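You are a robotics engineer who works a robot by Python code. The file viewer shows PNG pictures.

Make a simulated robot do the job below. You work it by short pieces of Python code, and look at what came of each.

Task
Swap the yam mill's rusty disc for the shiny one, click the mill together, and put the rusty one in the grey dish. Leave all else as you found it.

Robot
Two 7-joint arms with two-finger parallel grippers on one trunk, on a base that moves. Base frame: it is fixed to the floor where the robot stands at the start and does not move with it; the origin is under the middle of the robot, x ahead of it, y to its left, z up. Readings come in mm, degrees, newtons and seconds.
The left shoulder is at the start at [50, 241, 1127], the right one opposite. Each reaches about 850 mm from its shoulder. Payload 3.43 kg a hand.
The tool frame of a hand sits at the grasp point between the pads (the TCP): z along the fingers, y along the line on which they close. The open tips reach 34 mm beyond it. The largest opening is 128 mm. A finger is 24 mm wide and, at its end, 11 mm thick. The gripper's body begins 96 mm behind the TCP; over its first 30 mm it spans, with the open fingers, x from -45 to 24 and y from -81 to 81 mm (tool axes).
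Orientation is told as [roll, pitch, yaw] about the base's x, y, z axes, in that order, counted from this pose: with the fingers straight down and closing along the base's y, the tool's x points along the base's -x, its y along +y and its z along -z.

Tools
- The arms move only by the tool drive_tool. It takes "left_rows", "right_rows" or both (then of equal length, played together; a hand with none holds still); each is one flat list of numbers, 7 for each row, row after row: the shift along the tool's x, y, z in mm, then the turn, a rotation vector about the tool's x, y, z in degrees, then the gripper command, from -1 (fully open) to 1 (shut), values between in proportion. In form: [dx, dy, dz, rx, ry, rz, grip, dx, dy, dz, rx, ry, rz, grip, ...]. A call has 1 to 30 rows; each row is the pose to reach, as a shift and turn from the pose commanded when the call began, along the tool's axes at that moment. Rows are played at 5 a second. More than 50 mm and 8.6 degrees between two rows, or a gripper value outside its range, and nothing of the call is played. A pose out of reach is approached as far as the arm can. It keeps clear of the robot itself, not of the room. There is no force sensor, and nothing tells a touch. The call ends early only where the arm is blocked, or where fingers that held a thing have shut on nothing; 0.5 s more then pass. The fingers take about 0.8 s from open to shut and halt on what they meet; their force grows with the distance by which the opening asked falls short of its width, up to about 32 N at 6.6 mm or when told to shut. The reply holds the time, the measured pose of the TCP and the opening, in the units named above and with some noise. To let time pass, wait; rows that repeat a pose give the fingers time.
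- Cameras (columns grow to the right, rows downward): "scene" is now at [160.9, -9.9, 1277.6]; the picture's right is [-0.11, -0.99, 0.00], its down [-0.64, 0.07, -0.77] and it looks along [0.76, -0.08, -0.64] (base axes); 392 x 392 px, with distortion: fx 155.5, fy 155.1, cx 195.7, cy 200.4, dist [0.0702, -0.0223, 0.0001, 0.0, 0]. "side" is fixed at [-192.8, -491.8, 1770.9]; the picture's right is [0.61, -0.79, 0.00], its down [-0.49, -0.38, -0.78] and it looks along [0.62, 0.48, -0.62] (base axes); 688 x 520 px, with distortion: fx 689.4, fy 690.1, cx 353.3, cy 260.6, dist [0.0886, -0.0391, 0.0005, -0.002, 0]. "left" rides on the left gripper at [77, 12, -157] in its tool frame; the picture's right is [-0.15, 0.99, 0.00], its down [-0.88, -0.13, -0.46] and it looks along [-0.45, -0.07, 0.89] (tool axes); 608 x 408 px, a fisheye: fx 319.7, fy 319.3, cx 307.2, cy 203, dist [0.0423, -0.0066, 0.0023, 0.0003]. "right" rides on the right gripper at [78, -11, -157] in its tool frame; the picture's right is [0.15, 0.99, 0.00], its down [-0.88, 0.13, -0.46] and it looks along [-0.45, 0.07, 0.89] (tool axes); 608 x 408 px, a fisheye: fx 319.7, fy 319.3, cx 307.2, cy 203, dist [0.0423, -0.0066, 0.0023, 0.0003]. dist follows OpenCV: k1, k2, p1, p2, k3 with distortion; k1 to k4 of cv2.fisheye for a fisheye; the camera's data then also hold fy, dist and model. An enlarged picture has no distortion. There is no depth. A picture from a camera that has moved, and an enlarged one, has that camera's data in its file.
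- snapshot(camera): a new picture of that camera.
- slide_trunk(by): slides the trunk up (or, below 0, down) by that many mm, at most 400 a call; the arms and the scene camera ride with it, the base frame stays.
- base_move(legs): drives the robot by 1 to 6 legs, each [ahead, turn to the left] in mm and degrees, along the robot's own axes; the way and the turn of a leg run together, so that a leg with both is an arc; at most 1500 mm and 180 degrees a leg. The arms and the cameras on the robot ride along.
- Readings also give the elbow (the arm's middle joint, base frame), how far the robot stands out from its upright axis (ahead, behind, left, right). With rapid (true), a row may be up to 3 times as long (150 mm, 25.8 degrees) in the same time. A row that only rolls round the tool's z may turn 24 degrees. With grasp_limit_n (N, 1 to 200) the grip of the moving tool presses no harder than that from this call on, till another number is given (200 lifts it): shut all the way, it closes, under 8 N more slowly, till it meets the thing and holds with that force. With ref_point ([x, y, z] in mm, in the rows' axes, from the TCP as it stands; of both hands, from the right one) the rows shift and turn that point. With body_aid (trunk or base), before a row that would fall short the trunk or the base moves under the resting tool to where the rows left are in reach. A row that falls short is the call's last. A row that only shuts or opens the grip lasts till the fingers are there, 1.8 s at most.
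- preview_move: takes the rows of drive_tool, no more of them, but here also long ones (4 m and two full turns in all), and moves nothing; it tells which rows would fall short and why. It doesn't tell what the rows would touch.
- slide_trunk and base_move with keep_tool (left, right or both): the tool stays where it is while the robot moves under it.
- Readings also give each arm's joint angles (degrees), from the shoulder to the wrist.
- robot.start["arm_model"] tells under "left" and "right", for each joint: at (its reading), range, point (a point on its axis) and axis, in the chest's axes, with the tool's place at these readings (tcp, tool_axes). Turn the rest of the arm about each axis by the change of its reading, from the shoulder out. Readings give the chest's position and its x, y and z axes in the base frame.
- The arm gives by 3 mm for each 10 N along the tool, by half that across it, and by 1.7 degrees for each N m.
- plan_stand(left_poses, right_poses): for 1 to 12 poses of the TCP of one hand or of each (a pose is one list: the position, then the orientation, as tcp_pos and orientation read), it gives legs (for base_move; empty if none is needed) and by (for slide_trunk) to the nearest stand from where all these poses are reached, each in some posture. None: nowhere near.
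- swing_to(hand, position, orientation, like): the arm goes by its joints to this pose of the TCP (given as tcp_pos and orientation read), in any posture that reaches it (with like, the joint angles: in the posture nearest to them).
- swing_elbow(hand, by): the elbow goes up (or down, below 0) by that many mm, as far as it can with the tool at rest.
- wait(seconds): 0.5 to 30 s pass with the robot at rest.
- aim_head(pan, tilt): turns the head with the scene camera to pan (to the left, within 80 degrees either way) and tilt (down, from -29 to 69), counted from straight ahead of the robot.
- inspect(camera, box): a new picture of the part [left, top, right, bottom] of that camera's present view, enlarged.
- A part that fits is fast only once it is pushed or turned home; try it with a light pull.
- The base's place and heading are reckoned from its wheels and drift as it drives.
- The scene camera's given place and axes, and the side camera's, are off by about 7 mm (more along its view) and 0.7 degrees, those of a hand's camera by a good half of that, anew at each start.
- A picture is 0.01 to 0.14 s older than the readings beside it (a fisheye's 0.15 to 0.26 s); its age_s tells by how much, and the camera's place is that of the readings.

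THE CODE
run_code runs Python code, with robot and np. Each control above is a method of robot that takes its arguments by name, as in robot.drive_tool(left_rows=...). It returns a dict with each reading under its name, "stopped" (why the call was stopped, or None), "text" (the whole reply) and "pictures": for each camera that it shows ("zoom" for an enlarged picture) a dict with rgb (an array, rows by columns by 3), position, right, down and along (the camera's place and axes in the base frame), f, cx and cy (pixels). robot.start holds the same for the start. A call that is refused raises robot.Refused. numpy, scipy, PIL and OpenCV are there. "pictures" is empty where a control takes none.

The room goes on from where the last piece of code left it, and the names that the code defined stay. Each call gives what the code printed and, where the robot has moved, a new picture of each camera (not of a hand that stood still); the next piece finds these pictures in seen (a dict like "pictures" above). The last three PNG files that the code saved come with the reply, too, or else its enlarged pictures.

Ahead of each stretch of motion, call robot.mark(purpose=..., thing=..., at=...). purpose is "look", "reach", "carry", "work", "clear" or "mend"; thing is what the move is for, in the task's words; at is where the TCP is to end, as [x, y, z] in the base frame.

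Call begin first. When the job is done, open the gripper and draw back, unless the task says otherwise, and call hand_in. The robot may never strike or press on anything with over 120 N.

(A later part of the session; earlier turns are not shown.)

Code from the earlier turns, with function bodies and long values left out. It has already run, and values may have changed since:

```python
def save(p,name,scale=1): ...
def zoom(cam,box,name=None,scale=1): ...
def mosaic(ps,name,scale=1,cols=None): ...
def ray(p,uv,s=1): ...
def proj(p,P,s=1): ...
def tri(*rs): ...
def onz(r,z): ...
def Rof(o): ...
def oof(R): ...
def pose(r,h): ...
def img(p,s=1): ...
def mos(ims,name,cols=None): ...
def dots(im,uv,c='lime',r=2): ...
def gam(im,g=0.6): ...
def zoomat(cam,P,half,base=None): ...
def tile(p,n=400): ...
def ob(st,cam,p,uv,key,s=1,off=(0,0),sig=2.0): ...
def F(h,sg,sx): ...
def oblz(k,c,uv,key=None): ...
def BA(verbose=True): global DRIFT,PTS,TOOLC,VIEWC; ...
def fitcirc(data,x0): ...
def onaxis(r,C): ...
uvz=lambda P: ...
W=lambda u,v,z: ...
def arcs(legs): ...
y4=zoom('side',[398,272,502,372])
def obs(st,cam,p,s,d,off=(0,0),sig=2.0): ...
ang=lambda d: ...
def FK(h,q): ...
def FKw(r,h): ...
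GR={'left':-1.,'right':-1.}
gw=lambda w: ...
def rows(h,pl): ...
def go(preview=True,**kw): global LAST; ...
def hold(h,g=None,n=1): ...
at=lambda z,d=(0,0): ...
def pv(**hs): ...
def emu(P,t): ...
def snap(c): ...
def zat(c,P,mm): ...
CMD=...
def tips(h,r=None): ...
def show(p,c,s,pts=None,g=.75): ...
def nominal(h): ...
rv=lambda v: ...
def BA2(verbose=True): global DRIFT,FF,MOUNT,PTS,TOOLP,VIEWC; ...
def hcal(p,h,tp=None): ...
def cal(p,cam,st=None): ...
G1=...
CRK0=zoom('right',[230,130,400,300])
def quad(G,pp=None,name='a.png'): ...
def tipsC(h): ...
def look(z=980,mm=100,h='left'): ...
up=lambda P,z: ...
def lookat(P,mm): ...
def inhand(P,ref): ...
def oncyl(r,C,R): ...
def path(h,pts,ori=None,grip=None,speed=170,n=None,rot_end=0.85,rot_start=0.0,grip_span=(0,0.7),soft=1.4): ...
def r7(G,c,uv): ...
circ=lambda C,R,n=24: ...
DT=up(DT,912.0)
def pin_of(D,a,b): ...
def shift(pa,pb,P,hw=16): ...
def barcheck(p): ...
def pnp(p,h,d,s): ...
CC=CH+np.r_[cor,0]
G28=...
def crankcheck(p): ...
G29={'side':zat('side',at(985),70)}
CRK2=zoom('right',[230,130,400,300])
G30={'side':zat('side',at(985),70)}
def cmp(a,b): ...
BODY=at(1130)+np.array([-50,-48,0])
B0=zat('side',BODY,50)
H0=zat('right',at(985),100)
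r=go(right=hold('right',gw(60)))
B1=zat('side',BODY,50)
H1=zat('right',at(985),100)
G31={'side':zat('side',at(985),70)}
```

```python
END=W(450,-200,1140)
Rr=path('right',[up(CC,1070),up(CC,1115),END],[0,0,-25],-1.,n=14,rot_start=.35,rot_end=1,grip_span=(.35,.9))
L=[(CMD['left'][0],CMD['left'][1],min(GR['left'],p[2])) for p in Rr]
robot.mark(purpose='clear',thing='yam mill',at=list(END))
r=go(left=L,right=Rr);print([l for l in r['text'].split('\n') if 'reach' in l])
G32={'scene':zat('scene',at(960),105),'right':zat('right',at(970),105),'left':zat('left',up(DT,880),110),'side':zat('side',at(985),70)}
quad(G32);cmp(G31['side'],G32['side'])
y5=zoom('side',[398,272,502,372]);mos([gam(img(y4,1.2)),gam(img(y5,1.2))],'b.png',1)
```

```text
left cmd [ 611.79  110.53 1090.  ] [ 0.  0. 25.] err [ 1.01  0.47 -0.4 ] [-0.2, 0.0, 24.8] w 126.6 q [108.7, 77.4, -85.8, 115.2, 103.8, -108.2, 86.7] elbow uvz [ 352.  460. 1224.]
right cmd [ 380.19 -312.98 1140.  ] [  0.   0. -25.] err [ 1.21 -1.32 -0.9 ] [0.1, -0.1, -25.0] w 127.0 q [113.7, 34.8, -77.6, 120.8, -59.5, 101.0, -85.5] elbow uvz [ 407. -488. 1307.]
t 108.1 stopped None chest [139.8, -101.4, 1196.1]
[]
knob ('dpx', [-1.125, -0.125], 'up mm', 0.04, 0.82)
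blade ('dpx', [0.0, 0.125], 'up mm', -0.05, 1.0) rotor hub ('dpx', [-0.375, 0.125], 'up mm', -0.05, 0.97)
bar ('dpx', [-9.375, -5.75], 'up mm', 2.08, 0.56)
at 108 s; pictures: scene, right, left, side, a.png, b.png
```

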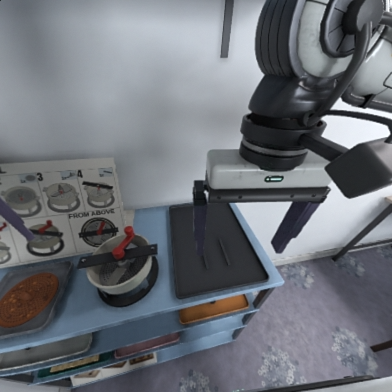

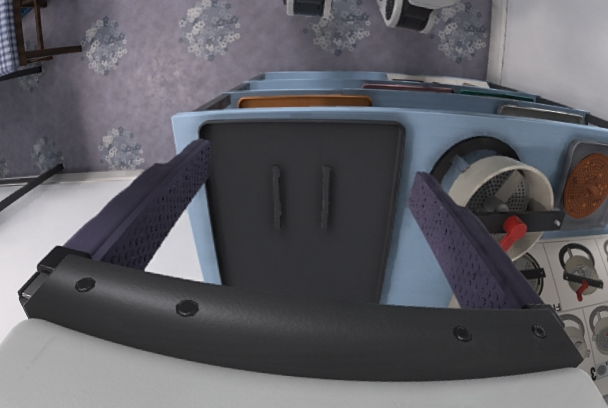

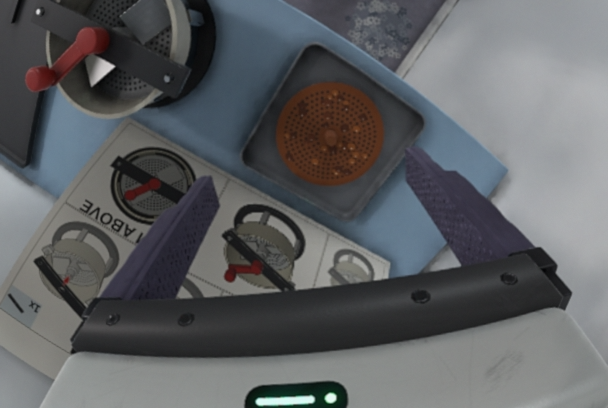

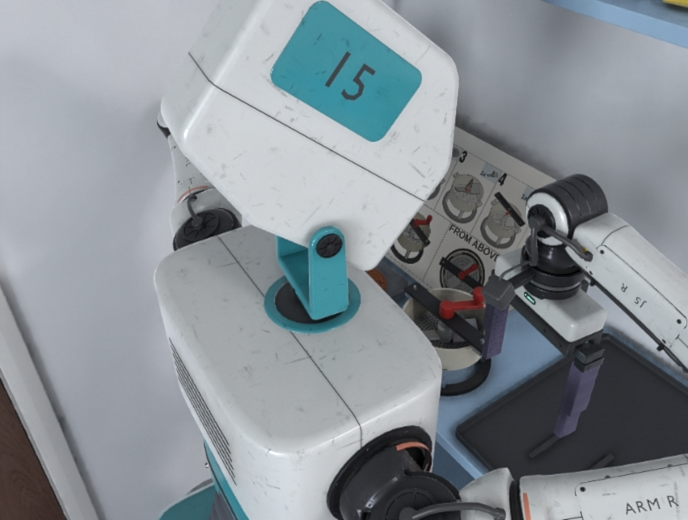

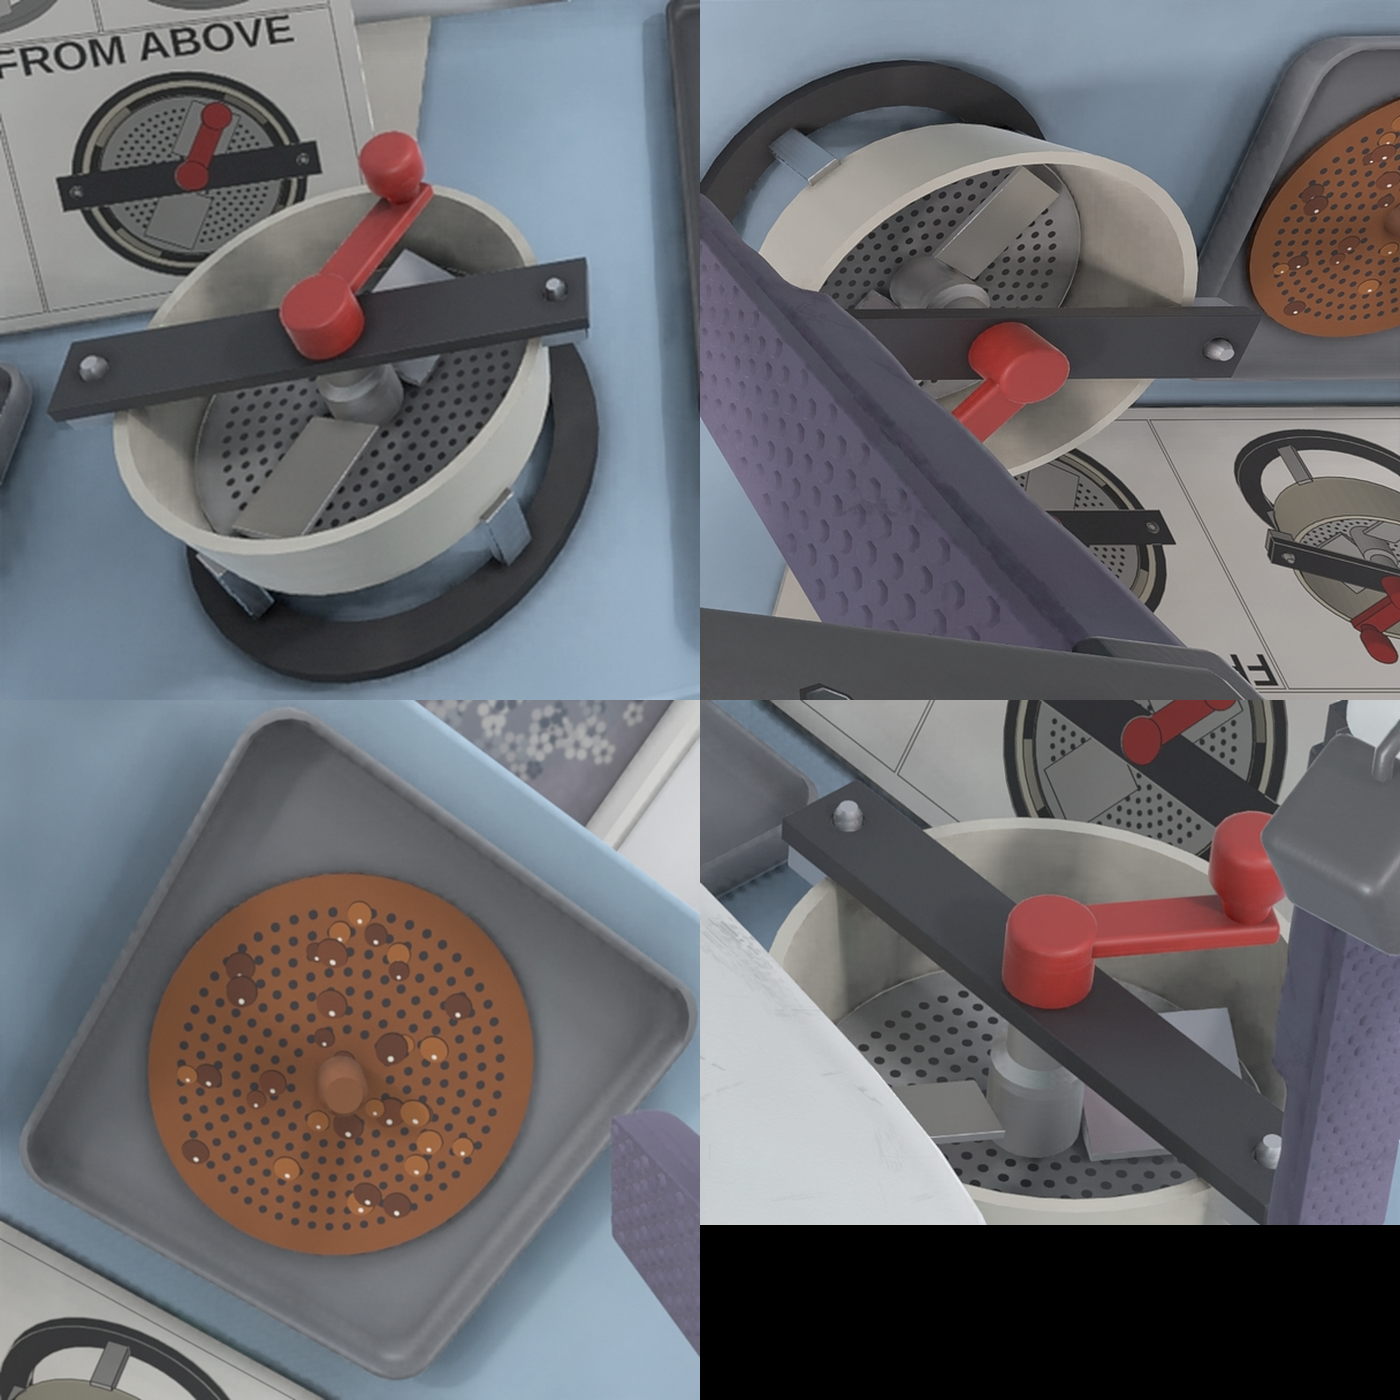

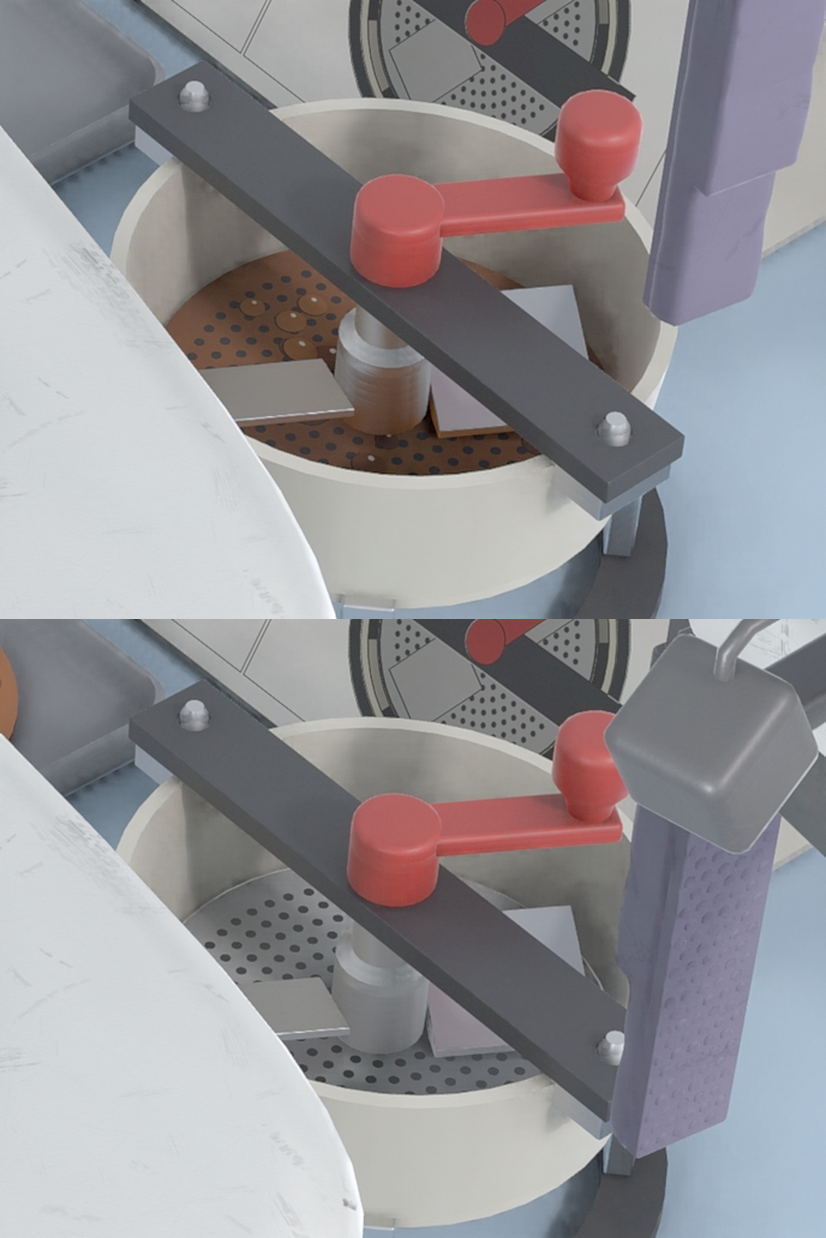

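Request:
hand_in()

```text
Handed in.
```

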